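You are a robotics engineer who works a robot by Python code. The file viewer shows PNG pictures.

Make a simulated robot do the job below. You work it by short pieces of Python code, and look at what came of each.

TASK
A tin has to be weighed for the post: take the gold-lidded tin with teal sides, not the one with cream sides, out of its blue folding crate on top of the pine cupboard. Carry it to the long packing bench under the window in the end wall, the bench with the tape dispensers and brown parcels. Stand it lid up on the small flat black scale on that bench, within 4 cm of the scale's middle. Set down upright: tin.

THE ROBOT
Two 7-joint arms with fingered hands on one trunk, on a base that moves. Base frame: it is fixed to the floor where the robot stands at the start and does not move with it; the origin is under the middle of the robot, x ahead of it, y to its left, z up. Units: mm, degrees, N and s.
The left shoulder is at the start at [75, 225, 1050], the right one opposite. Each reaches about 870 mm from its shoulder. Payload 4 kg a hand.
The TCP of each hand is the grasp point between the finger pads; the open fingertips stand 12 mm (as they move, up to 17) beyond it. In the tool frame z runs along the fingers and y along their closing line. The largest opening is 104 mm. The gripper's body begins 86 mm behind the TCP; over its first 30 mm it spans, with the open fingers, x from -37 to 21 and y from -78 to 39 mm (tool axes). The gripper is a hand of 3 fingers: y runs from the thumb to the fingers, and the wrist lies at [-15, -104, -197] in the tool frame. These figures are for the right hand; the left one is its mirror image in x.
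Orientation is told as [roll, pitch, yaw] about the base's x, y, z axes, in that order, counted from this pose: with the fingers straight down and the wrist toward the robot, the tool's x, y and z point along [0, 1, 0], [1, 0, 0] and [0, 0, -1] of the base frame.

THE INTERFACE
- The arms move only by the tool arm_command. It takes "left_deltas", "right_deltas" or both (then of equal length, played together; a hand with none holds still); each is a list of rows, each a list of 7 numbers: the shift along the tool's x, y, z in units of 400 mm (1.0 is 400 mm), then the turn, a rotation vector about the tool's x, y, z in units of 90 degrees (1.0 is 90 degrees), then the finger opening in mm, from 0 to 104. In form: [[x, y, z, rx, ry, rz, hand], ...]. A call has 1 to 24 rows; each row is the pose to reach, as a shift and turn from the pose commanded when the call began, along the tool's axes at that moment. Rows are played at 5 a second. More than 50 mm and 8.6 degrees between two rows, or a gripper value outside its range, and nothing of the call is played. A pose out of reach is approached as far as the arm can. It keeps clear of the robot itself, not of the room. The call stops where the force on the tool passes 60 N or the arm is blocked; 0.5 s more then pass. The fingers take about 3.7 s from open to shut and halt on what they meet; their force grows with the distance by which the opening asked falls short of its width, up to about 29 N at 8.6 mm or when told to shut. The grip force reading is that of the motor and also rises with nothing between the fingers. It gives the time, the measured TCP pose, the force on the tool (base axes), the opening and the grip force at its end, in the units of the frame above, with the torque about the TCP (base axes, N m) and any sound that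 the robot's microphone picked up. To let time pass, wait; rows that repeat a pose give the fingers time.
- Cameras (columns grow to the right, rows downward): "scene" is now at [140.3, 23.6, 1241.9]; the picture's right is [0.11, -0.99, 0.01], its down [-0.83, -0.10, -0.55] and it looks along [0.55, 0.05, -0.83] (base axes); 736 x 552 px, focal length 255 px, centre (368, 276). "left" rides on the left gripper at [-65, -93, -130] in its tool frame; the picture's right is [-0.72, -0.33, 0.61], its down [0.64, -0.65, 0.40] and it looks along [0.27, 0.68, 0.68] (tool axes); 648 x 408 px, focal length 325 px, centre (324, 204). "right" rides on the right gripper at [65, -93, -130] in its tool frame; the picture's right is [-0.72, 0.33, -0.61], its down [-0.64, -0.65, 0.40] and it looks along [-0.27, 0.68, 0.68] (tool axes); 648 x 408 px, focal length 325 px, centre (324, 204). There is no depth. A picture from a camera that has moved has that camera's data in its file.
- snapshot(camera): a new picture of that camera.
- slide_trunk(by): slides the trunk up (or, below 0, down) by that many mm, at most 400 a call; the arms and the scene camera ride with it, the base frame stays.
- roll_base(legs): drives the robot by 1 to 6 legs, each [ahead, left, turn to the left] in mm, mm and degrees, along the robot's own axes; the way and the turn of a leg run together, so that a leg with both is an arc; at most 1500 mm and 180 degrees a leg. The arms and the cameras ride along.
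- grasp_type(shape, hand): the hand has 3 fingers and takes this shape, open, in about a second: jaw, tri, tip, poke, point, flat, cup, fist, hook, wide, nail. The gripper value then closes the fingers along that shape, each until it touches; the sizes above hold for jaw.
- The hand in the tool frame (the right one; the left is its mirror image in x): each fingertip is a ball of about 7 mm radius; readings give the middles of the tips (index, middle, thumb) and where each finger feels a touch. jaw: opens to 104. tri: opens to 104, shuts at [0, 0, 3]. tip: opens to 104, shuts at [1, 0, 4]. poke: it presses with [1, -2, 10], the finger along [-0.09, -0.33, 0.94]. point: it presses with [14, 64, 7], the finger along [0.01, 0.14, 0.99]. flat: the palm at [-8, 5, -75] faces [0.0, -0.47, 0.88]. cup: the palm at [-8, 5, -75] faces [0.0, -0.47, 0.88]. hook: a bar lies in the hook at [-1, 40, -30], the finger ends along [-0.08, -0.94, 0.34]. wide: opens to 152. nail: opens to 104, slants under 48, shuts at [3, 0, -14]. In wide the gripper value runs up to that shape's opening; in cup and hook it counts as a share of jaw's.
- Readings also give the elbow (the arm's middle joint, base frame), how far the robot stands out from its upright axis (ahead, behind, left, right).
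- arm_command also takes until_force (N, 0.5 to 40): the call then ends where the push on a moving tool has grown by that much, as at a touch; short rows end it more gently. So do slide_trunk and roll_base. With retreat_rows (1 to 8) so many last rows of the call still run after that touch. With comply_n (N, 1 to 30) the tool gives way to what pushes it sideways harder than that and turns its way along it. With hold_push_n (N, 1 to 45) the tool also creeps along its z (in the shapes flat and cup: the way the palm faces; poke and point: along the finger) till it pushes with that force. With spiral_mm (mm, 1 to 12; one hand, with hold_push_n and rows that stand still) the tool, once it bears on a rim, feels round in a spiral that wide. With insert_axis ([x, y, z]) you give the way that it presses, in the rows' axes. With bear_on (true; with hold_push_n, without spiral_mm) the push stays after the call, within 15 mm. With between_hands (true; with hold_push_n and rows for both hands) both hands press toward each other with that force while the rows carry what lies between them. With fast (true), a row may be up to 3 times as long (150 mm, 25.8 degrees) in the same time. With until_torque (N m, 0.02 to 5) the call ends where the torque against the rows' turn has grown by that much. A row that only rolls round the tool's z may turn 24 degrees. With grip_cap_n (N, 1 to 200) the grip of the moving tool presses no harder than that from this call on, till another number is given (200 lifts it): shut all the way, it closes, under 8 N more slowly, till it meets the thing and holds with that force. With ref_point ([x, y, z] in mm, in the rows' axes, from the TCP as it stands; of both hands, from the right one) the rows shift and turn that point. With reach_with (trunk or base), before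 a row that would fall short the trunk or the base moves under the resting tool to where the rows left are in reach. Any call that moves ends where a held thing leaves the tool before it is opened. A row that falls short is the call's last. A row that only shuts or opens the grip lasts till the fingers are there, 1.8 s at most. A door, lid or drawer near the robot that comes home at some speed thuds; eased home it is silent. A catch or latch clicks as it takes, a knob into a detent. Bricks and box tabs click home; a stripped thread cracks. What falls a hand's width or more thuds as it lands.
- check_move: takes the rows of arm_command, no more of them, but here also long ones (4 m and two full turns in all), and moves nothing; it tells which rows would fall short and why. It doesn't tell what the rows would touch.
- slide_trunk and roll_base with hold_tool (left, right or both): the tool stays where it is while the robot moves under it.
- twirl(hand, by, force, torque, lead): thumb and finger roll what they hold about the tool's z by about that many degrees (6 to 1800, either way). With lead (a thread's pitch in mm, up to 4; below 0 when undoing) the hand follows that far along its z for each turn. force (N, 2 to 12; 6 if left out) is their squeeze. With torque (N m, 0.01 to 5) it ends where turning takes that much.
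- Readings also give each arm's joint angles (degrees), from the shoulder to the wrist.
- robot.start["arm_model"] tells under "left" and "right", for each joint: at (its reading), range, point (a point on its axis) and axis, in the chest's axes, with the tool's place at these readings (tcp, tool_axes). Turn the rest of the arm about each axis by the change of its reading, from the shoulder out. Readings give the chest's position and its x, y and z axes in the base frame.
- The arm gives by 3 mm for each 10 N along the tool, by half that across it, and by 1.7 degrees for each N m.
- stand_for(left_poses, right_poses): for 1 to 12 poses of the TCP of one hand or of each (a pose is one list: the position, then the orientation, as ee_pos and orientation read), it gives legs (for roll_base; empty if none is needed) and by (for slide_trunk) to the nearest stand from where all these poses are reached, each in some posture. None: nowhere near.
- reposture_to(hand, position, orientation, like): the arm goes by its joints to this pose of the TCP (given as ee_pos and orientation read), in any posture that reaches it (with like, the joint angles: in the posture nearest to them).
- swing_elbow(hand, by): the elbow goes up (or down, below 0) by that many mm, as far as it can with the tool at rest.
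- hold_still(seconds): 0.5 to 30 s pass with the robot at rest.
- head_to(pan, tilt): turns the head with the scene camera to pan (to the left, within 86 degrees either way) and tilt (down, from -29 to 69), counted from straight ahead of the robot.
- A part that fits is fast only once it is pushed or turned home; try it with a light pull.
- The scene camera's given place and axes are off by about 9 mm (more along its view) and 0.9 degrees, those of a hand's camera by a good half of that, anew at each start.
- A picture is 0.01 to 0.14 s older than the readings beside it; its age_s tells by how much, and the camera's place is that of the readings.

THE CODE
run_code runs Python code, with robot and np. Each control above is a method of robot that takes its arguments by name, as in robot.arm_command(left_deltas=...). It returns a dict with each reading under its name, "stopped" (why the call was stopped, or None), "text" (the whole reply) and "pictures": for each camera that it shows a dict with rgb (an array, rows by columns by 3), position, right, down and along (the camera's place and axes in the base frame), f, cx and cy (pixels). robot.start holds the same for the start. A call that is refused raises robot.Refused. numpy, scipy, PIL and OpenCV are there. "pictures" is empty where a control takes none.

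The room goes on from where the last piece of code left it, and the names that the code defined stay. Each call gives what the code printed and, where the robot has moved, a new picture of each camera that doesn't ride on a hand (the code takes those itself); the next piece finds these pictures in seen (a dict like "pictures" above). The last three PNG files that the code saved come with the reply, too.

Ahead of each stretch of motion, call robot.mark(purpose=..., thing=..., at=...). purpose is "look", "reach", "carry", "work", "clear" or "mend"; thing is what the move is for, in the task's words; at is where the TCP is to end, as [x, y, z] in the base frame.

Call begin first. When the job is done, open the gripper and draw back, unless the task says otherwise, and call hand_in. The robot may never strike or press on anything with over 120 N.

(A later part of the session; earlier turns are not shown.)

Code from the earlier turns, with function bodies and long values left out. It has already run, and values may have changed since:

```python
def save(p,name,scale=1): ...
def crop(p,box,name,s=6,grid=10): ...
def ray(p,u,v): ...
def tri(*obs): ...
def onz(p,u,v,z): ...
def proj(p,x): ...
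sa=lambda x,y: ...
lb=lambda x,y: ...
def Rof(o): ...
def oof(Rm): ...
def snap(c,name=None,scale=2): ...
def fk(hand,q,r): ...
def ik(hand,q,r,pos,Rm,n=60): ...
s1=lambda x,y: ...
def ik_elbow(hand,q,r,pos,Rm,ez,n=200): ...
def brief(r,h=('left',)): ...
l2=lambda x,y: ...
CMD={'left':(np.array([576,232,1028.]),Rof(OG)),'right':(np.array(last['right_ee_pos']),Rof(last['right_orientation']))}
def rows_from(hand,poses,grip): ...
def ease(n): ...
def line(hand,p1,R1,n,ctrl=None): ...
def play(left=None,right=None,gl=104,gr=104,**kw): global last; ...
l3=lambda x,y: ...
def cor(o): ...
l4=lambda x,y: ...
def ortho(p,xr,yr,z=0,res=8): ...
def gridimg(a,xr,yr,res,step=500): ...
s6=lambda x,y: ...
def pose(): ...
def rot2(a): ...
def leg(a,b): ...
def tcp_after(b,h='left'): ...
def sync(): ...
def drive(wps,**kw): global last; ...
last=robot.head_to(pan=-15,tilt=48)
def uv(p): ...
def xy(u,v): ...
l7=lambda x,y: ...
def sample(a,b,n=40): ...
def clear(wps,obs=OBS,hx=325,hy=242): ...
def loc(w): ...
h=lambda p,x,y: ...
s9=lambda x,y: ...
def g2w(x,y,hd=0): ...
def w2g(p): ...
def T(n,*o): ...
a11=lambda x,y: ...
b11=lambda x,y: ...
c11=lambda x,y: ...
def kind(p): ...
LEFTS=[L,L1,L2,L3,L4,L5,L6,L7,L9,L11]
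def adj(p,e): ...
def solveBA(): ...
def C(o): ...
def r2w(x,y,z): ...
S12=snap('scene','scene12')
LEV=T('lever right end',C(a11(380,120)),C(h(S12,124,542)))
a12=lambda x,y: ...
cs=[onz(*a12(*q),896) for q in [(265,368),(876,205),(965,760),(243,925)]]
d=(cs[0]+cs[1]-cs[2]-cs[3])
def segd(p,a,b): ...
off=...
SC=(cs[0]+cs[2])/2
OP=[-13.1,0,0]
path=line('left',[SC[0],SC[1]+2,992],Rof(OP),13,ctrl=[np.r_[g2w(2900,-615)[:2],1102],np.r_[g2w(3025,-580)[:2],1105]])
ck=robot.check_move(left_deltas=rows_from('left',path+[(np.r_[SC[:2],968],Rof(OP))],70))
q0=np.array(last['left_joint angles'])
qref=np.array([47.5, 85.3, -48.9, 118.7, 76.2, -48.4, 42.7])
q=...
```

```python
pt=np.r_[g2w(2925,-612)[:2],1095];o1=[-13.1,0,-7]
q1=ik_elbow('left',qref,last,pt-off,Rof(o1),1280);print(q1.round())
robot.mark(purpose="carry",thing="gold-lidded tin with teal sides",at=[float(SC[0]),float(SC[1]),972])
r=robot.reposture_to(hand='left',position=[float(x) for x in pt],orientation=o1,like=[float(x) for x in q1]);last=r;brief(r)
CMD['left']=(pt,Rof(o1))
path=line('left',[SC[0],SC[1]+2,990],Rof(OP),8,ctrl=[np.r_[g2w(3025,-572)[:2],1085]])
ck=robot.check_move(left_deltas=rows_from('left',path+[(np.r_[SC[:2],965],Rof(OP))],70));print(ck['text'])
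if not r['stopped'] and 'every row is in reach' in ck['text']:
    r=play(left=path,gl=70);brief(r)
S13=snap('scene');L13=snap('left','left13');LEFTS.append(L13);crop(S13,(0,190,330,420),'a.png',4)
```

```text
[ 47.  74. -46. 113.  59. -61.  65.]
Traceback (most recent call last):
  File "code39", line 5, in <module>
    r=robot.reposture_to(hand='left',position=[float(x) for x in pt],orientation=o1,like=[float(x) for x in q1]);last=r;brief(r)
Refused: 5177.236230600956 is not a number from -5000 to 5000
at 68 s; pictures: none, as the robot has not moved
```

```python
sync()
gp=lambda x,y,z:np.r_[g2w(x,y)[:2],z]
import itertools
for yaw,c1 in itertools.product((-7,0,12,25),[(2900,-615,1102),(2800,-680,1060),(2780,-610,1050),(2800,-550,1060)]):
    OPx=[-13.1,0,yaw]
    path=line('left',[SC[0],SC[1]+2,992],Rof(OPx),14,ctrl=[gp(*c1),gp(3025,-580,1105)])
    ck=robot.check_move(left_deltas=rows_from('left',path+[(np.r_[SC[:2],968],Rof(OPx))],70));print(yaw,c1,ck['text'][:130])
```

```text
-7 (2900, -615, 1102) left hand would fall short: row 8, 9, 10, 11, 12, 13, 14, 15 (row 8: joint 1, 2 at its end (1 is at the shoulder); short by 26.0 m
-7 (2800, -680, 1060) left hand would fall short: row 8, 9, 10, 11, 12, 13, 14, 15 (row 8: joint 1, 2 at its end (1 is at the shoulder); short by 19.0 m
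-7 (2780, -610, 1050) left hand would fall short: row 8, 9, 10, 11, 12, 13, 14, 15 (row 8: joint 1, 2 at its end (1 is at the shoulder); short by 3.0 mm
-7 (2800, -550, 1060) left hand would fall short: row 9, 10, 11, 12, 13, 14, 15 (row 9: joint 1, 2 at its end (1 is at the shoulder); short by 31.0 mm a
0 (2900, -615, 1102) left hand would fall short: row 8, 9, 10, 11, 12, 13, 14, 15 (row 8: joint 1, 2 at its end (1 is at the shoulder); short by 26.0 m
0 (2800, -680, 1060) left hand would fall short: row 8, 9, 10, 11, 12, 13, 14, 15 (row 8: joint 1, 2 at its end (1 is at the shoulder); short by 19.0 m
0 (2780, -610, 1050) left hand would fall short: row 9, 10, 11, 12, 13, 14, 15 (row 9: joint 1, 2 at its end (1 is at the shoulder); short by 35.0 mm a
0 (2800, -550, 1060) left hand would fall short: row 9, 10, 11, 12, 13, 14, 15 (row 9: joint 1, 2 at its end (1 is at the shoulder); short by 30.0 mm a
12 (2900, -615, 1102) left hand would fall short: row 8, 9, 10, 11, 12, 13, 14, 15 (row 8: joint 1, 2 at its end (1 is at the shoulder); short by 26.0 m
12 (2800, -680, 1060) left hand would fall short: row 8, 9, 10, 11, 12, 13, 14, 15 (row 8: joint 1, 2 at its end (1 is at the shoulder); short by 22.0 m
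12 (2780, -610, 1050) left hand would fall short: row 8, 9, 10, 11, 12, 13, 14, 15 (row 8: joint 1, 2 at its end (1 is at the shoulder); short by 4.0 mm
12 (2800, -550, 1060) left hand would fall short: row 9, 10, 11, 12, 13, 14, 15 (row 9: joint 1, 2 at its end (1 is at the shoulder); short by 30.0 mm a
25 (2900, -615, 1102) left hand would fall short: row 8, 9, 10, 11, 12, 13, 14, 15 (row 8: joint 1, 2 at its end (1 is at the shoulder); short by 28.0 m
25 (2800, -680, 1060) left hand would fall short: row 8, 9, 10, 11, 12, 13, 14, 15 (row 8: joint 1, 2 at its end (1 is at the shoulder); short by 28.0 m
25 (2780, -610, 1050) left hand would fall short: row 8, 9, 10, 11, 12, 13, 14, 15 (row 8: joint 1, 2 at its end (1 is at the shoulder); short by 8.0 mm
25 (2800, -550, 1060) left hand would fall short: row 9, 10, 11, 12, 13, 14, 15 (row 9: joint 1, 2 at its end (1 is at the shoulder); short by 32.0 mm a
at 68 s; pictures: scene
```

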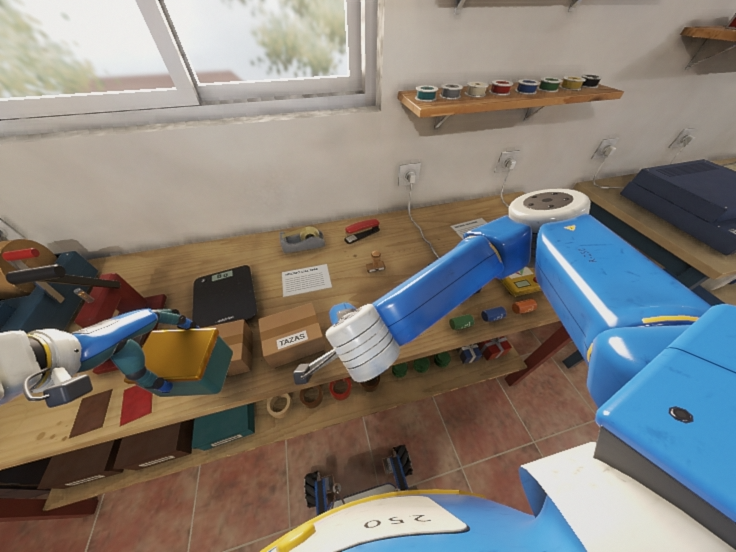

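```python
for pt,yaw in [([4999,-1548,1090],-25.7),([4999,-1548,1070],-22),([4999,-1548,1065],-15)]:
  pt=np.array(pt,float)
  for ez in (1300,1240):
    q1=ik_elbow('left',[5,80,-10,140,70,-55,50],last,pt-off,Rof([-13.1,0,yaw]),ez);print(pt,yaw,ez,q1.round())
    for t in (0.33,0.66):
        p,Rt,pts=fk('left',q0+(q1-q0)*t,last);print('    ',w2g(p+off).round(),oof(Rt).round())
    q=q1
    for s in np.linspace(0,1,8):q=ik('left',q,last,pt+(np.r_[SC[:2],975]-pt)*s-off,Rof([-13.1,0,yaw*(1-s)]))
    pts=fk('left',q,last)[2];print('   end',q.round(),w2g(pts[3]),round(segd(LEV,pts[3],pts[5]+off)))
```

```text
[ 4999. -1548.  1090.] -25.7 1300 [ -7.  89.   0. 141.  69. -51.  48.]
     [2736. -609. 1099.] [-12.  -1. -26.]
     [2740. -608. 1095.] [-12.  -1. -26.]
   end [ 39.  48. -34.  80.  45. -57.  47.] [2604.2 -429.9 1163.5] 116
[ 4999. -1548.  1090.] -25.7 1240 [ -6.  78.   4. 141.  68. -61.  43.]
     [2739. -610. 1099.] [-12.  -2. -26.]
     [2743. -609. 1096.] [-12.  -2. -25.]
   end [ 37.  46. -29.  80.  42. -59.  44.] [2601.6 -438.3 1149.3] 117
[ 4999. -1548.  1070.] -22 1300 [ -5.  89.  -6. 142.  60. -50.  56.]
     [2734. -606. 1093.] [-12.  -1. -25.]
     [2738. -605. 1082.] [-13.  -1. -23.]
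   end [ 39.  49. -35.  80.  45. -57.  48.] [2604.7 -428.6 1165.9] 115
[ 4999. -1548.  1070.] -22 1240 [ -7.  78.  -1. 142.  61. -59.  49.]
     [2736. -608. 1093.] [-12.  -1. -25.]
     [2741. -607. 1082.] [-12.  -1. -24.]
   end [ 37.  46. -30.  80.  43. -59.  45.] [2602.  -436.9 1151.4] 116
[ 4999. -1548.  1065.] -15 1300 [ -2.  89. -10. 144.  52. -53.  68.]
     [2732. -605. 1090.] [-12.  -0. -22.]
     [2737. -604. 1077.] [-13.  -0. -19.]
   end [ 40.  50. -37.  80.  46. -56.  49.] [2605.6 -426.2 1170.7] 115
[ 4999. -1548.  1065.] -15 1240 [ -6.  78.  -4. 144.  53. -62.  60.]
     [2734. -607. 1090.] [-12.  -1. -23.]
     [2739. -606. 1078.] [-12.  -1. -20.]
   end [ 38.  47. -32.  80.  43. -58.  46.] [2602.7 -434.5 1155.3] 116
at 68 s; pictures: none, as the robot has not moved
```

```python
pt=np.array([4999,-1548,1090.]);o1=[-13.1,0,-25]
robot.mark(purpose="carry",thing="gold-lidded tin with teal sides",at=[float(SC[0]),float(SC[1]),972])
r=robot.reposture_to(hand='left',position=[float(x) for x in pt],orientation=o1,like=[-7,87,0,141,68,-53,48]);last=r;brief(r)
CMD['left']=(pt,Rof(o1))
OP=[-13.1,0,0]
path=line('left',[SC[0],SC[1]+2,992],Rof(OP),14,ctrl=[gp(2900,-612,1092),gp(3025,-578,1095)])
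ck=robot.check_move(left_deltas=rows_from('left',path+[(np.r_[SC[:2],965],Rof(OP))],70));print(ck['text'])
if not r['stopped'] and 'every row is in reach' in ck['text']:
    r=play(left=path,gl=70);brief(r)
S13=snap('scene');L13=snap('left','left13');LEFTS.append(L13);crop(S13,(0,190,330,420),'a.png',4)
```

```text
stopped: None t 70.0
  left ee_pos [4998.2, -1547.7, 1090.2]
  left orientation [-13.3, -0.3, -25.1]
  left force [-0.1, -0.4, -2.6]
  left torque [-0.01, 0.0, -0.01]
  left grip_width 81.0
  left grip_force 29.2
  left fingertips [[-6.0, 48.9, 3.6], [11.4, 47.9, 3.8], [-0.5, -48.3, 3.3]]
  left joint angles [-8.0, 87.0, 1.9, 141.5, 67.2, -52.4, 47.8]
  left elbow [4755.8, -1177.1, 1294.4]
  left_touch [[-6.7, 45.1, -12.7], [10.3, 42.9, 4.6], [-0.2, -42.2, -1.3]]
  robot x, y, heading [4542.1, -1688.4, -13.7]
  stands out [485.0, 346.0, 617.0, 423.0]
  chest position [4546.3, -1689.0, 1309.2]
every row is in reach
left fingertips at the last pose, as now bent (base frame): [[5340.0, -1583.0, 962.0], [5339.0, -1567.0, 959.0], [5243.0, -1577.0, 962.0]]
stopped: None t 73.3
  left ee_pos [5290.0, -1573.7, 990.9]
  left orientation [-13.1, 0.0, 0.1]
  left force [-0.6, 0.2, -0.8]
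  left torque [-0.01, 0.01, -0.03]
  left grip_width 81.0
  left grip_force 28.6
  left fingertips [[-6.0, 48.9, 3.6], [11.4, 47.9, 3.8], [-0.5, -48.3, 3.3]]
  left joint angles [39.3, 50.4, -33.7, 82.4, 45.3, -58.8, 47.9]
  left elbow [4915.4, -1332.7, 1168.9]
  left_touch [[-7.2, 45.5, -13.0], [11.1, 42.8, 4.3], [0.3, -43.5, -1.7]]
  robot x, y, heading [4542.1, -1688.5, -13.7]
  stands out [765.0, 346.0, 516.0, 422.0]
  chest position [4546.9, -1688.4, 1308.1]
at 73 s; pictures: scene, left13.png, a.png
```

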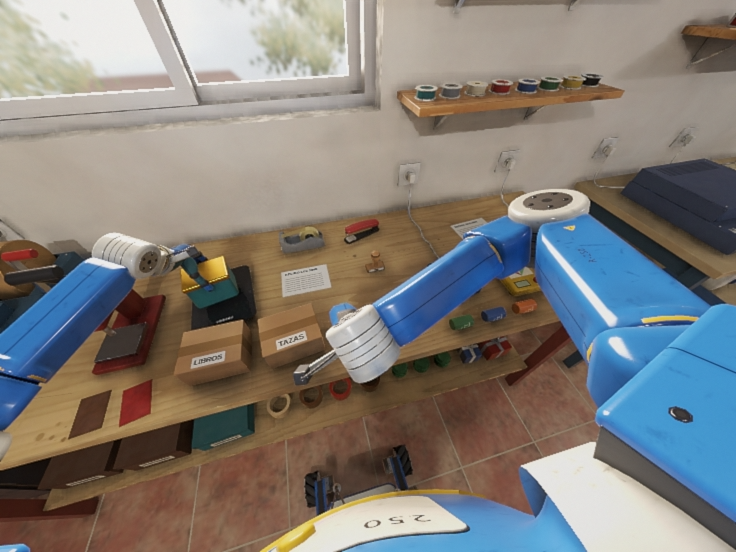

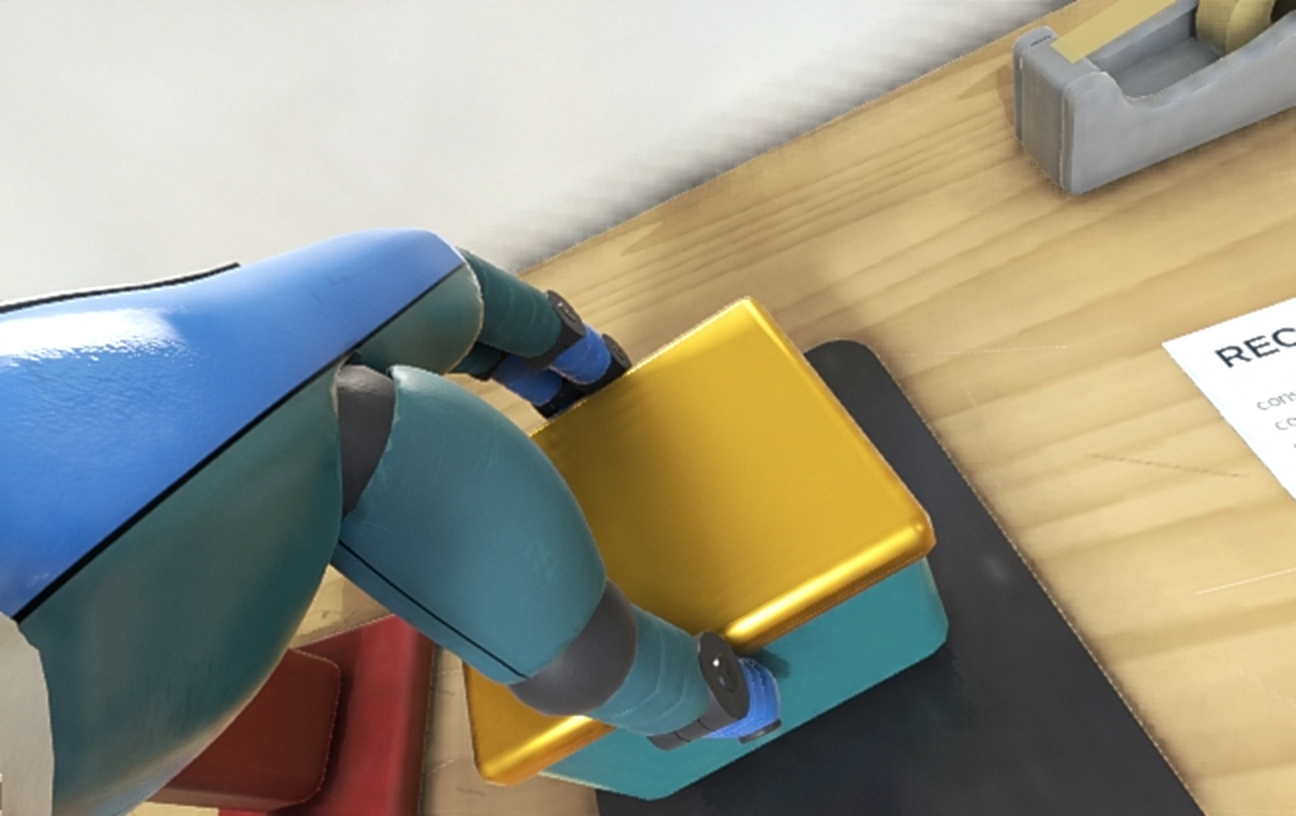

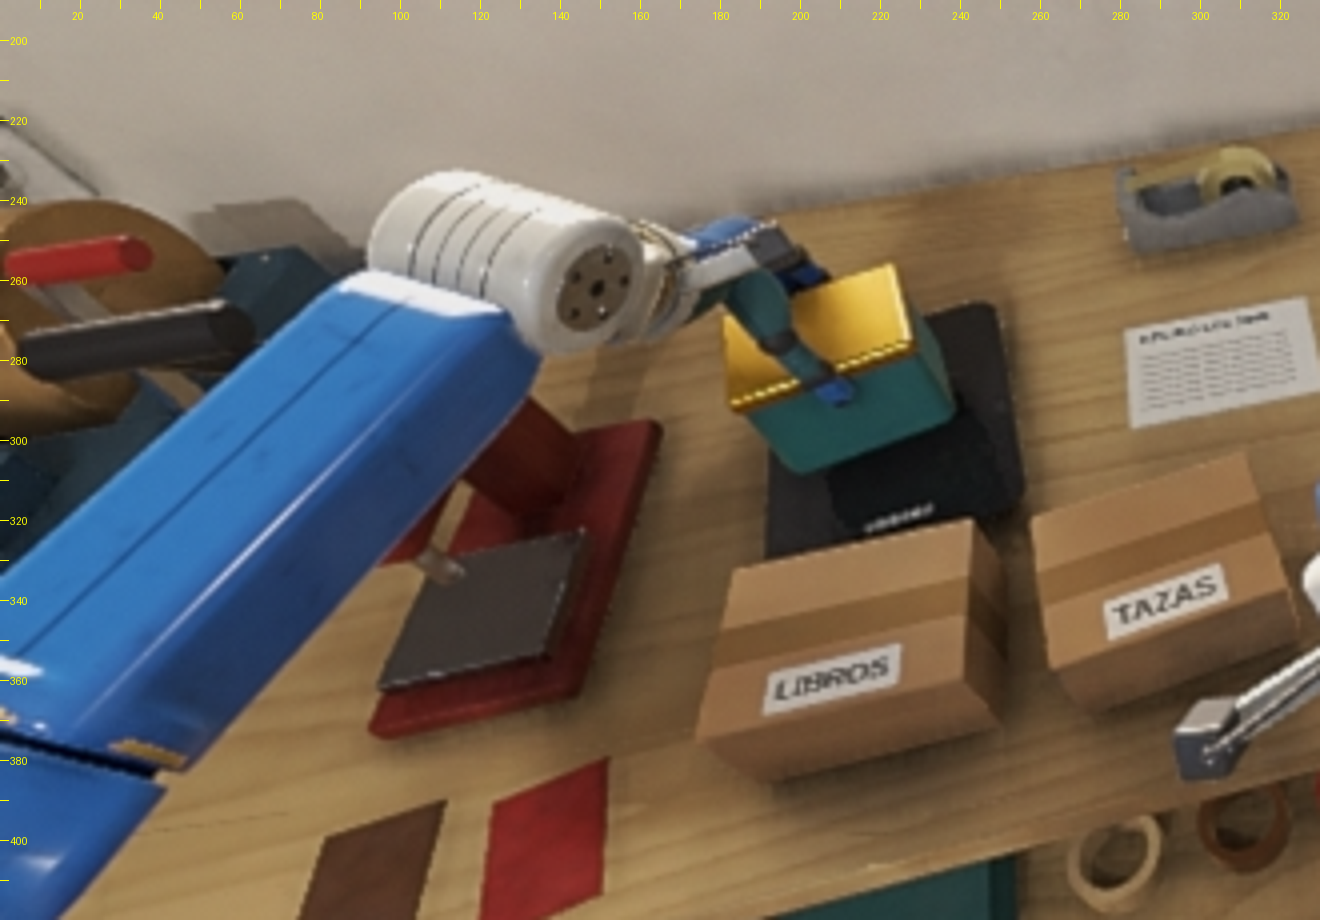

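```python
print([w2g(onz(*C(h(L13,*q)),896)) for q in [(862,333),(1203,815),(598,800)]])
r=play(left=line('left',[SC[0],SC[1]+2,960],Rof(OP),9),gl=70,until_force=3);brief(r)
S14=snap('scene');L14=snap('left','left14');LEFTS.append(L14);crop(S14,(120,220,300,360),'a.png',7)
```

```text
[array([3144.6, -631.5,  896. ]), array([2955.7, -658.8,  896. ]), array([2986.5, -485.9,  896. ])]
stopped: stopped in row 7 (left hand): the force on the tool changed by as much as was asked; the commanded pose now lies on the row's line, as far along as the tool got t 75.3
  left ee_pos [5290.9, -1574.5, 971.9]
  left orientation [-13.1, 0.0, 0.1]
  left force [0.8, -1.0, -1.7]
  left torque [-0.01, 0.03, 0.02]
  left grip_width 81.0
  left grip_force 28.7
  left fingertips [[-6.0, 48.9, 3.6], [11.4, 47.9, 3.8], [0.5, -47.2, 3.4]]
  left joint angles [38.5, 49.0, -34.2, 80.4, 44.1, -56.8, 47.4]
  left elbow [4916.9, -1338.7, 1166.1]
  left_touch [[-7.4, 45.5, -12.8], [10.7, 43.1, 4.0], [-1.2, -42.7, -1.2]]
  robot x, y, heading [4542.1, -1688.4, -13.7]
  stands out [767.0, 346.0, 511.0, 423.0]
  chest position [4546.9, -1688.5, 1308.1]
at 75 s; pictures: scene, left14.png, a.png
```

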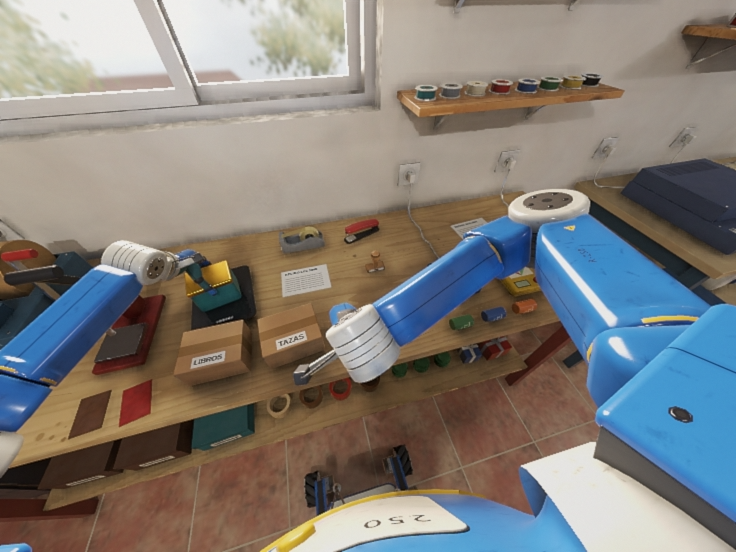

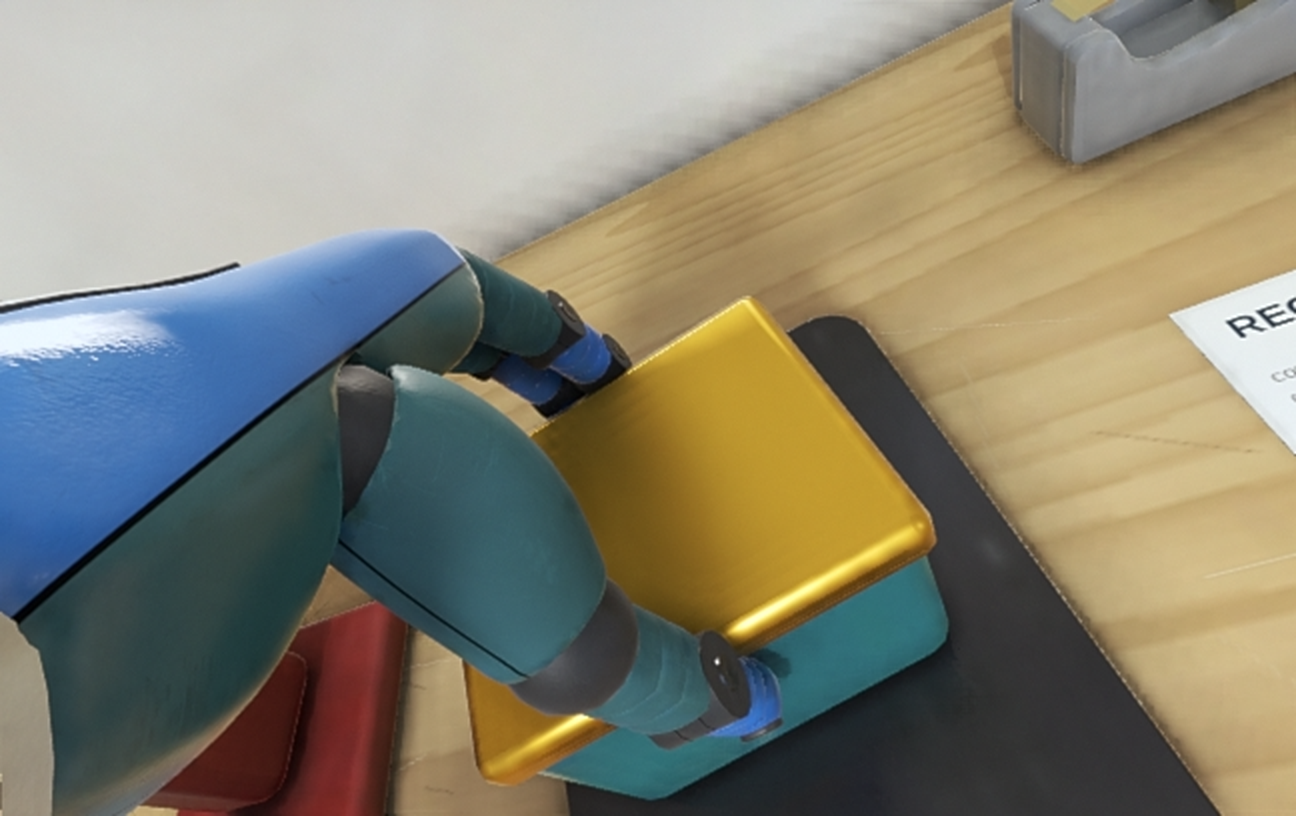

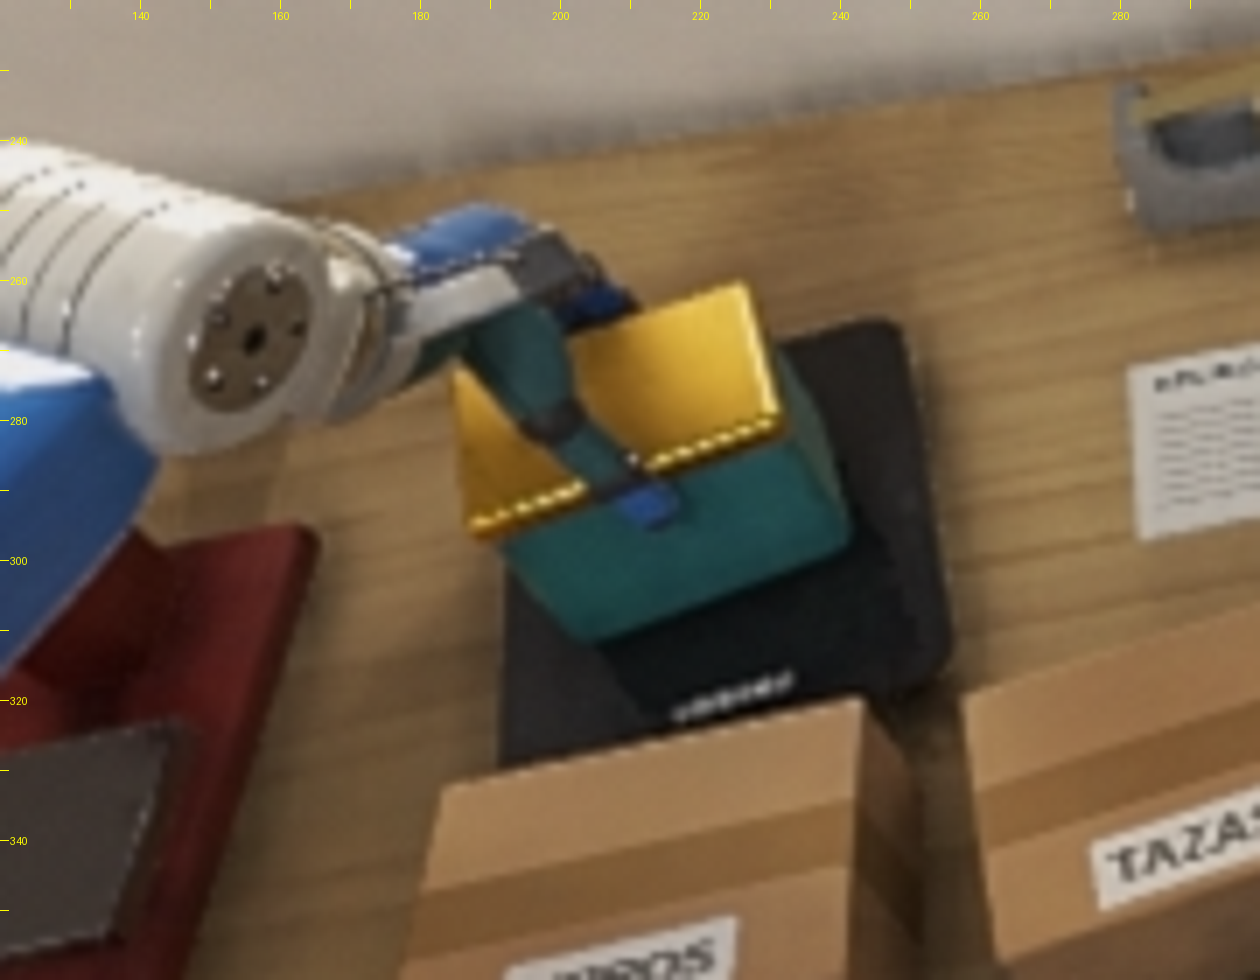

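```python
pe=gp(2860,-610,1100)
robot.mark(purpose="clear",thing="gold-lidded tin with teal sides",at=[float(x) for x in pe.round()])
r=play(left=[CMD['left']],gl=104);brief(r)
if r['left_grip_width']>96:
    p0=CMD['left'][0]
    r=play(left=line('left',pe,Rof([-13.1,0,-8]),10,ctrl=[p0+[0,0,70],p0+[-10,0,125]]),gl=104);brief(r)
S15=snap('scene');L15=snap('left','left15');LEFTS.append(L15);crop(S15,(120,220,300,360),'a.png',7)
```

```text
stopped: None t 77.1
  left ee_pos [5290.5, -1574.7, 972.2]
  left orientation [-13.1, 0.0, 0.1]
  left force [0.2, -1.0, -0.6]
  left torque [-0.03, 0.01, 0.01]
  left grip_width 95.6
  left grip_force 0.1
  left fingertips [[-5.4, 59.5, 3.2], [10.8, 58.8, 4.6], [-0.5, -59.9, 1.0]]
  left joint angles [38.5, 48.9, -34.2, 80.3, 44.1, -56.8, 47.4]
  left elbow [4916.9, -1338.7, 1166.1]
  robot x, y, heading [4542.1, -1688.5, -13.7]
  stands out [769.0, 346.0, 511.0, 423.0]
  chest position [4546.5, -1689.2, 1309.5]
at 77 s; pictures: scene, left15.png, a.png
```

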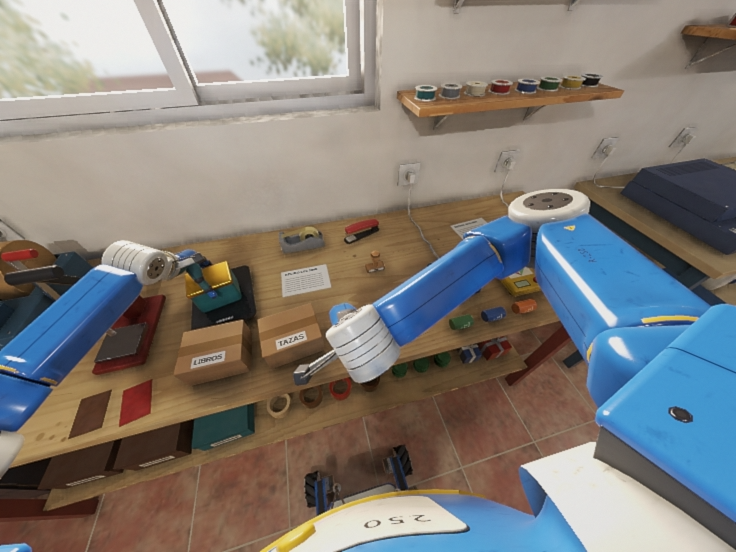

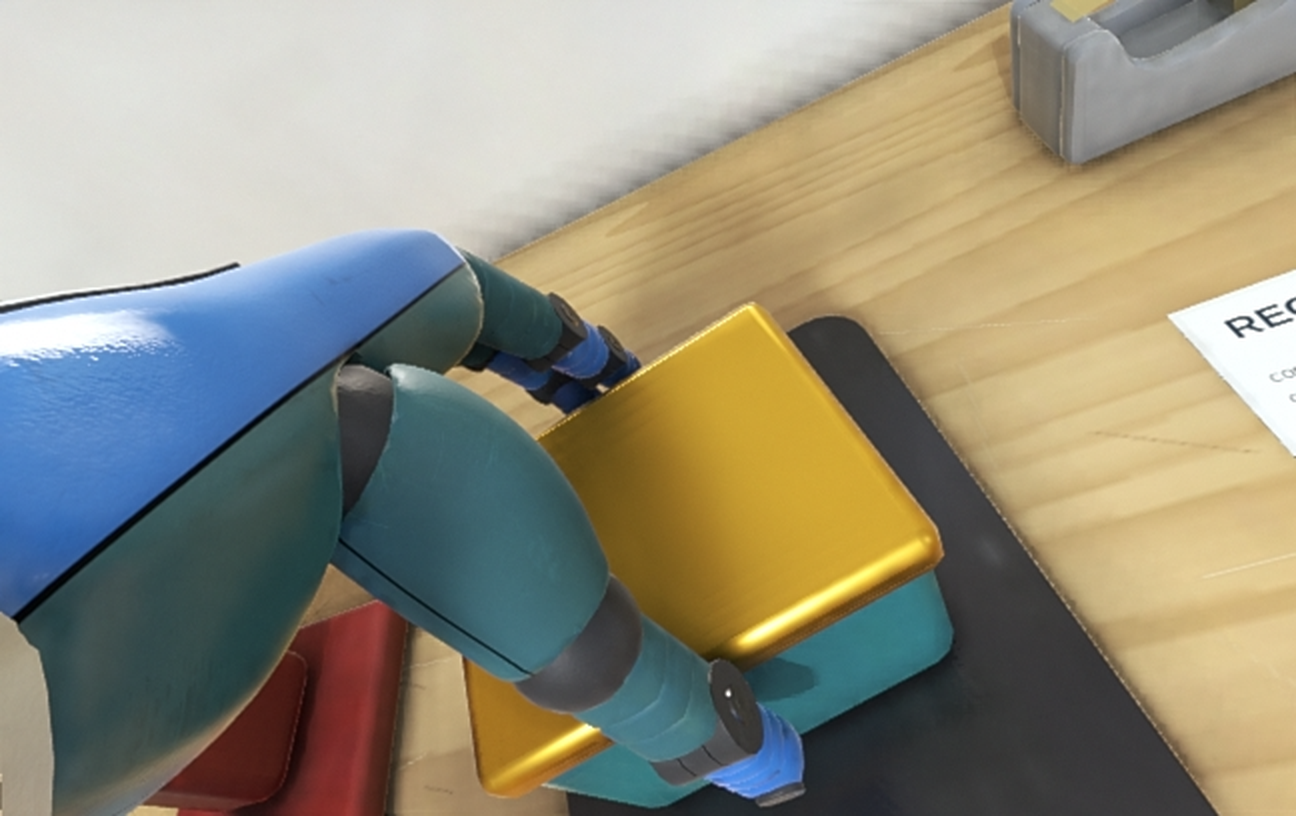

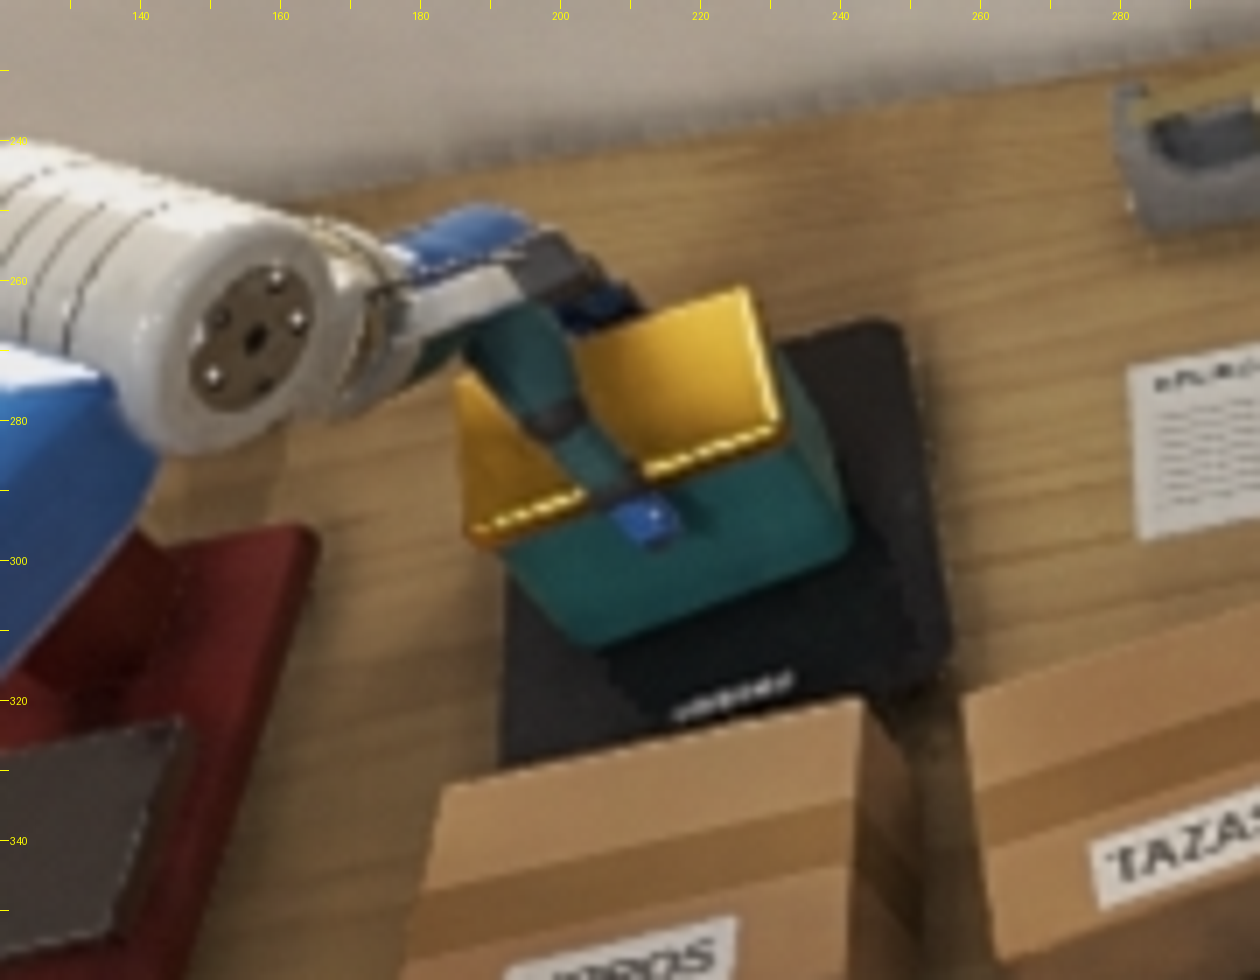

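```python
p0=CMD['left'][0]
r=play(left=line('left',pe,Rof([-13.1,0,-8]),10,ctrl=[p0+[0,0,70],p0+[-10,0,125]]),gl=104);brief(r)
S16=snap('scene');L16=snap('left','left16');LEFTS.append(L16);crop(S16,(120,220,300,360),'a.png',7)
```

```text
stopped: None t 81.9
  left ee_pos [5114.2, -1579.3, 1101.2]
  left orientation [-13.1, 0.0, -7.9]
  left force [-0.1, -0.5, 0.7]
  left torque [-0.01, 0.04, -0.01]
  left grip_width 95.6
  left grip_force 0.0
  left fingertips [[-5.4, 59.5, 3.2], [10.8, 58.8, 4.6], [-0.5, -59.9, 1.0]]
  left joint angles [26.0, 70.0, -21.3, 126.0, 54.4, -72.8, 61.2]
  left elbow [4852.8, -1239.5, 1224.5]
  robot x, y, heading [4542.1, -1688.5, -13.7]
  stands out [603.0, 346.0, 591.0, 423.0]
  chest position [4546.1, -1688.9, 1309.5]
at 82 s; pictures: scene, left16.png, a.png
```

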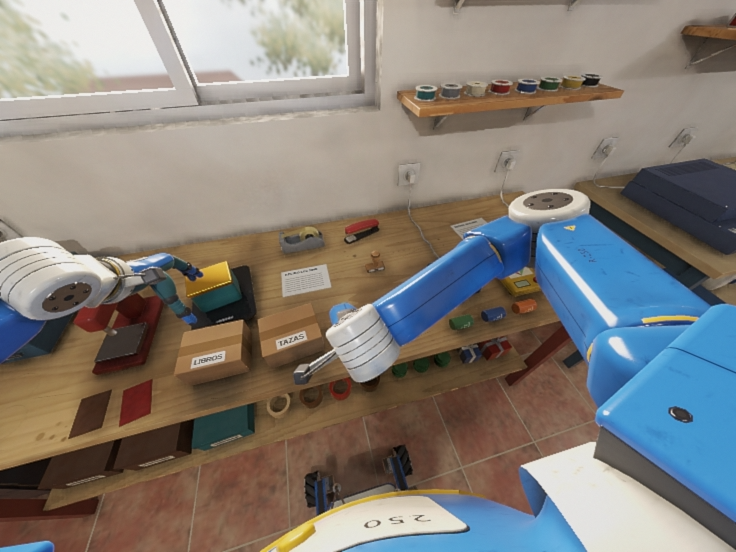

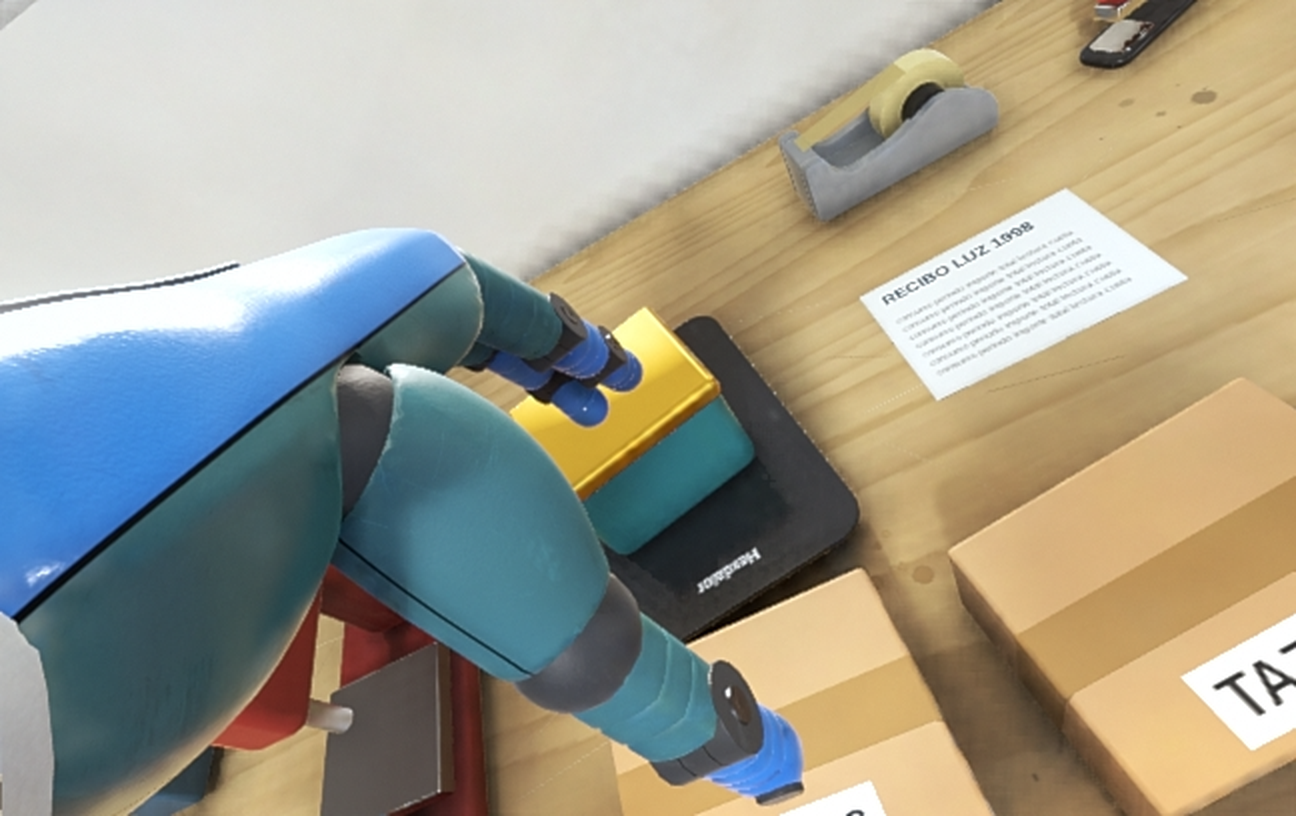

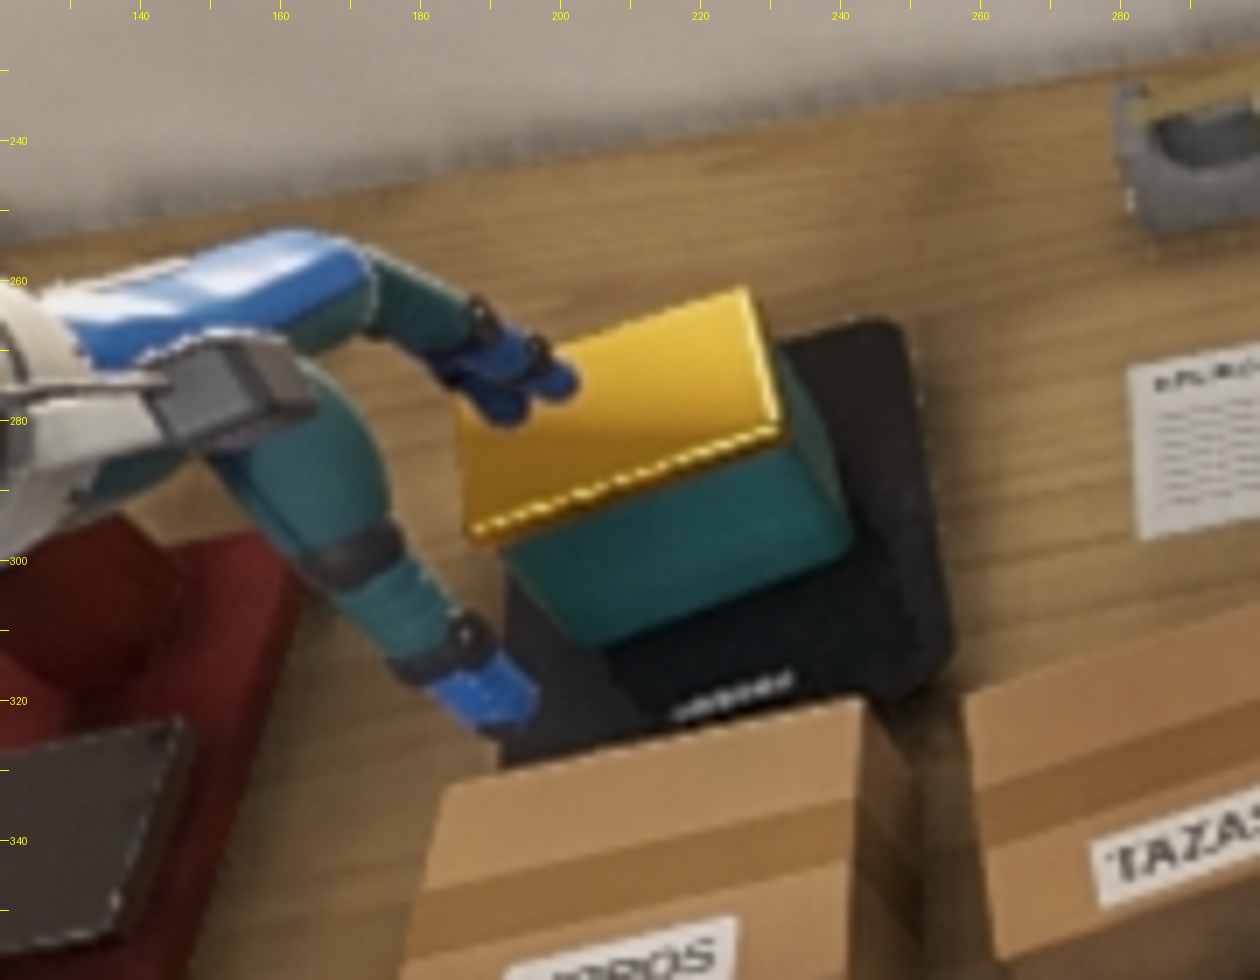

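```python
a16=lambda x,y:C((S16,120+x/7,220+y/7))
fr_=tri(a16(748,287),C(h(L16,646,306)),C(h(L15,753,301)));nl_=tri(a16(468,533),C(h(L15,482,785)));nr_=tri(a16(779,428),C(h(L16,717,385)),C(h(L15,937,538)))
print(fr_,nl_,nr_)
c=(fr_[0]+nl_[0])/2;print('tin',c,'scale',SC,'offset',np.linalg.norm((c-SC)[:2]))
```

```text
(array([ 5332.3, -1626.8,   983.3]), [1.2, 1.7, 1.8]) (array([ 5254.8, -1512.9,   975.4]), [0.7, 0.7]) (array([ 5251.3, -1626.8,   977.8]), [2.6, 2.3, 1.7])
tin [ 5293.55 -1569.85   979.35] scale [ 5290.95 -1576.3    896.  ] offset 6.954315207121792
at 82 s; pictures: none, as the robot has not moved
```

Request:
hand_in()

```text
Handed in.
```

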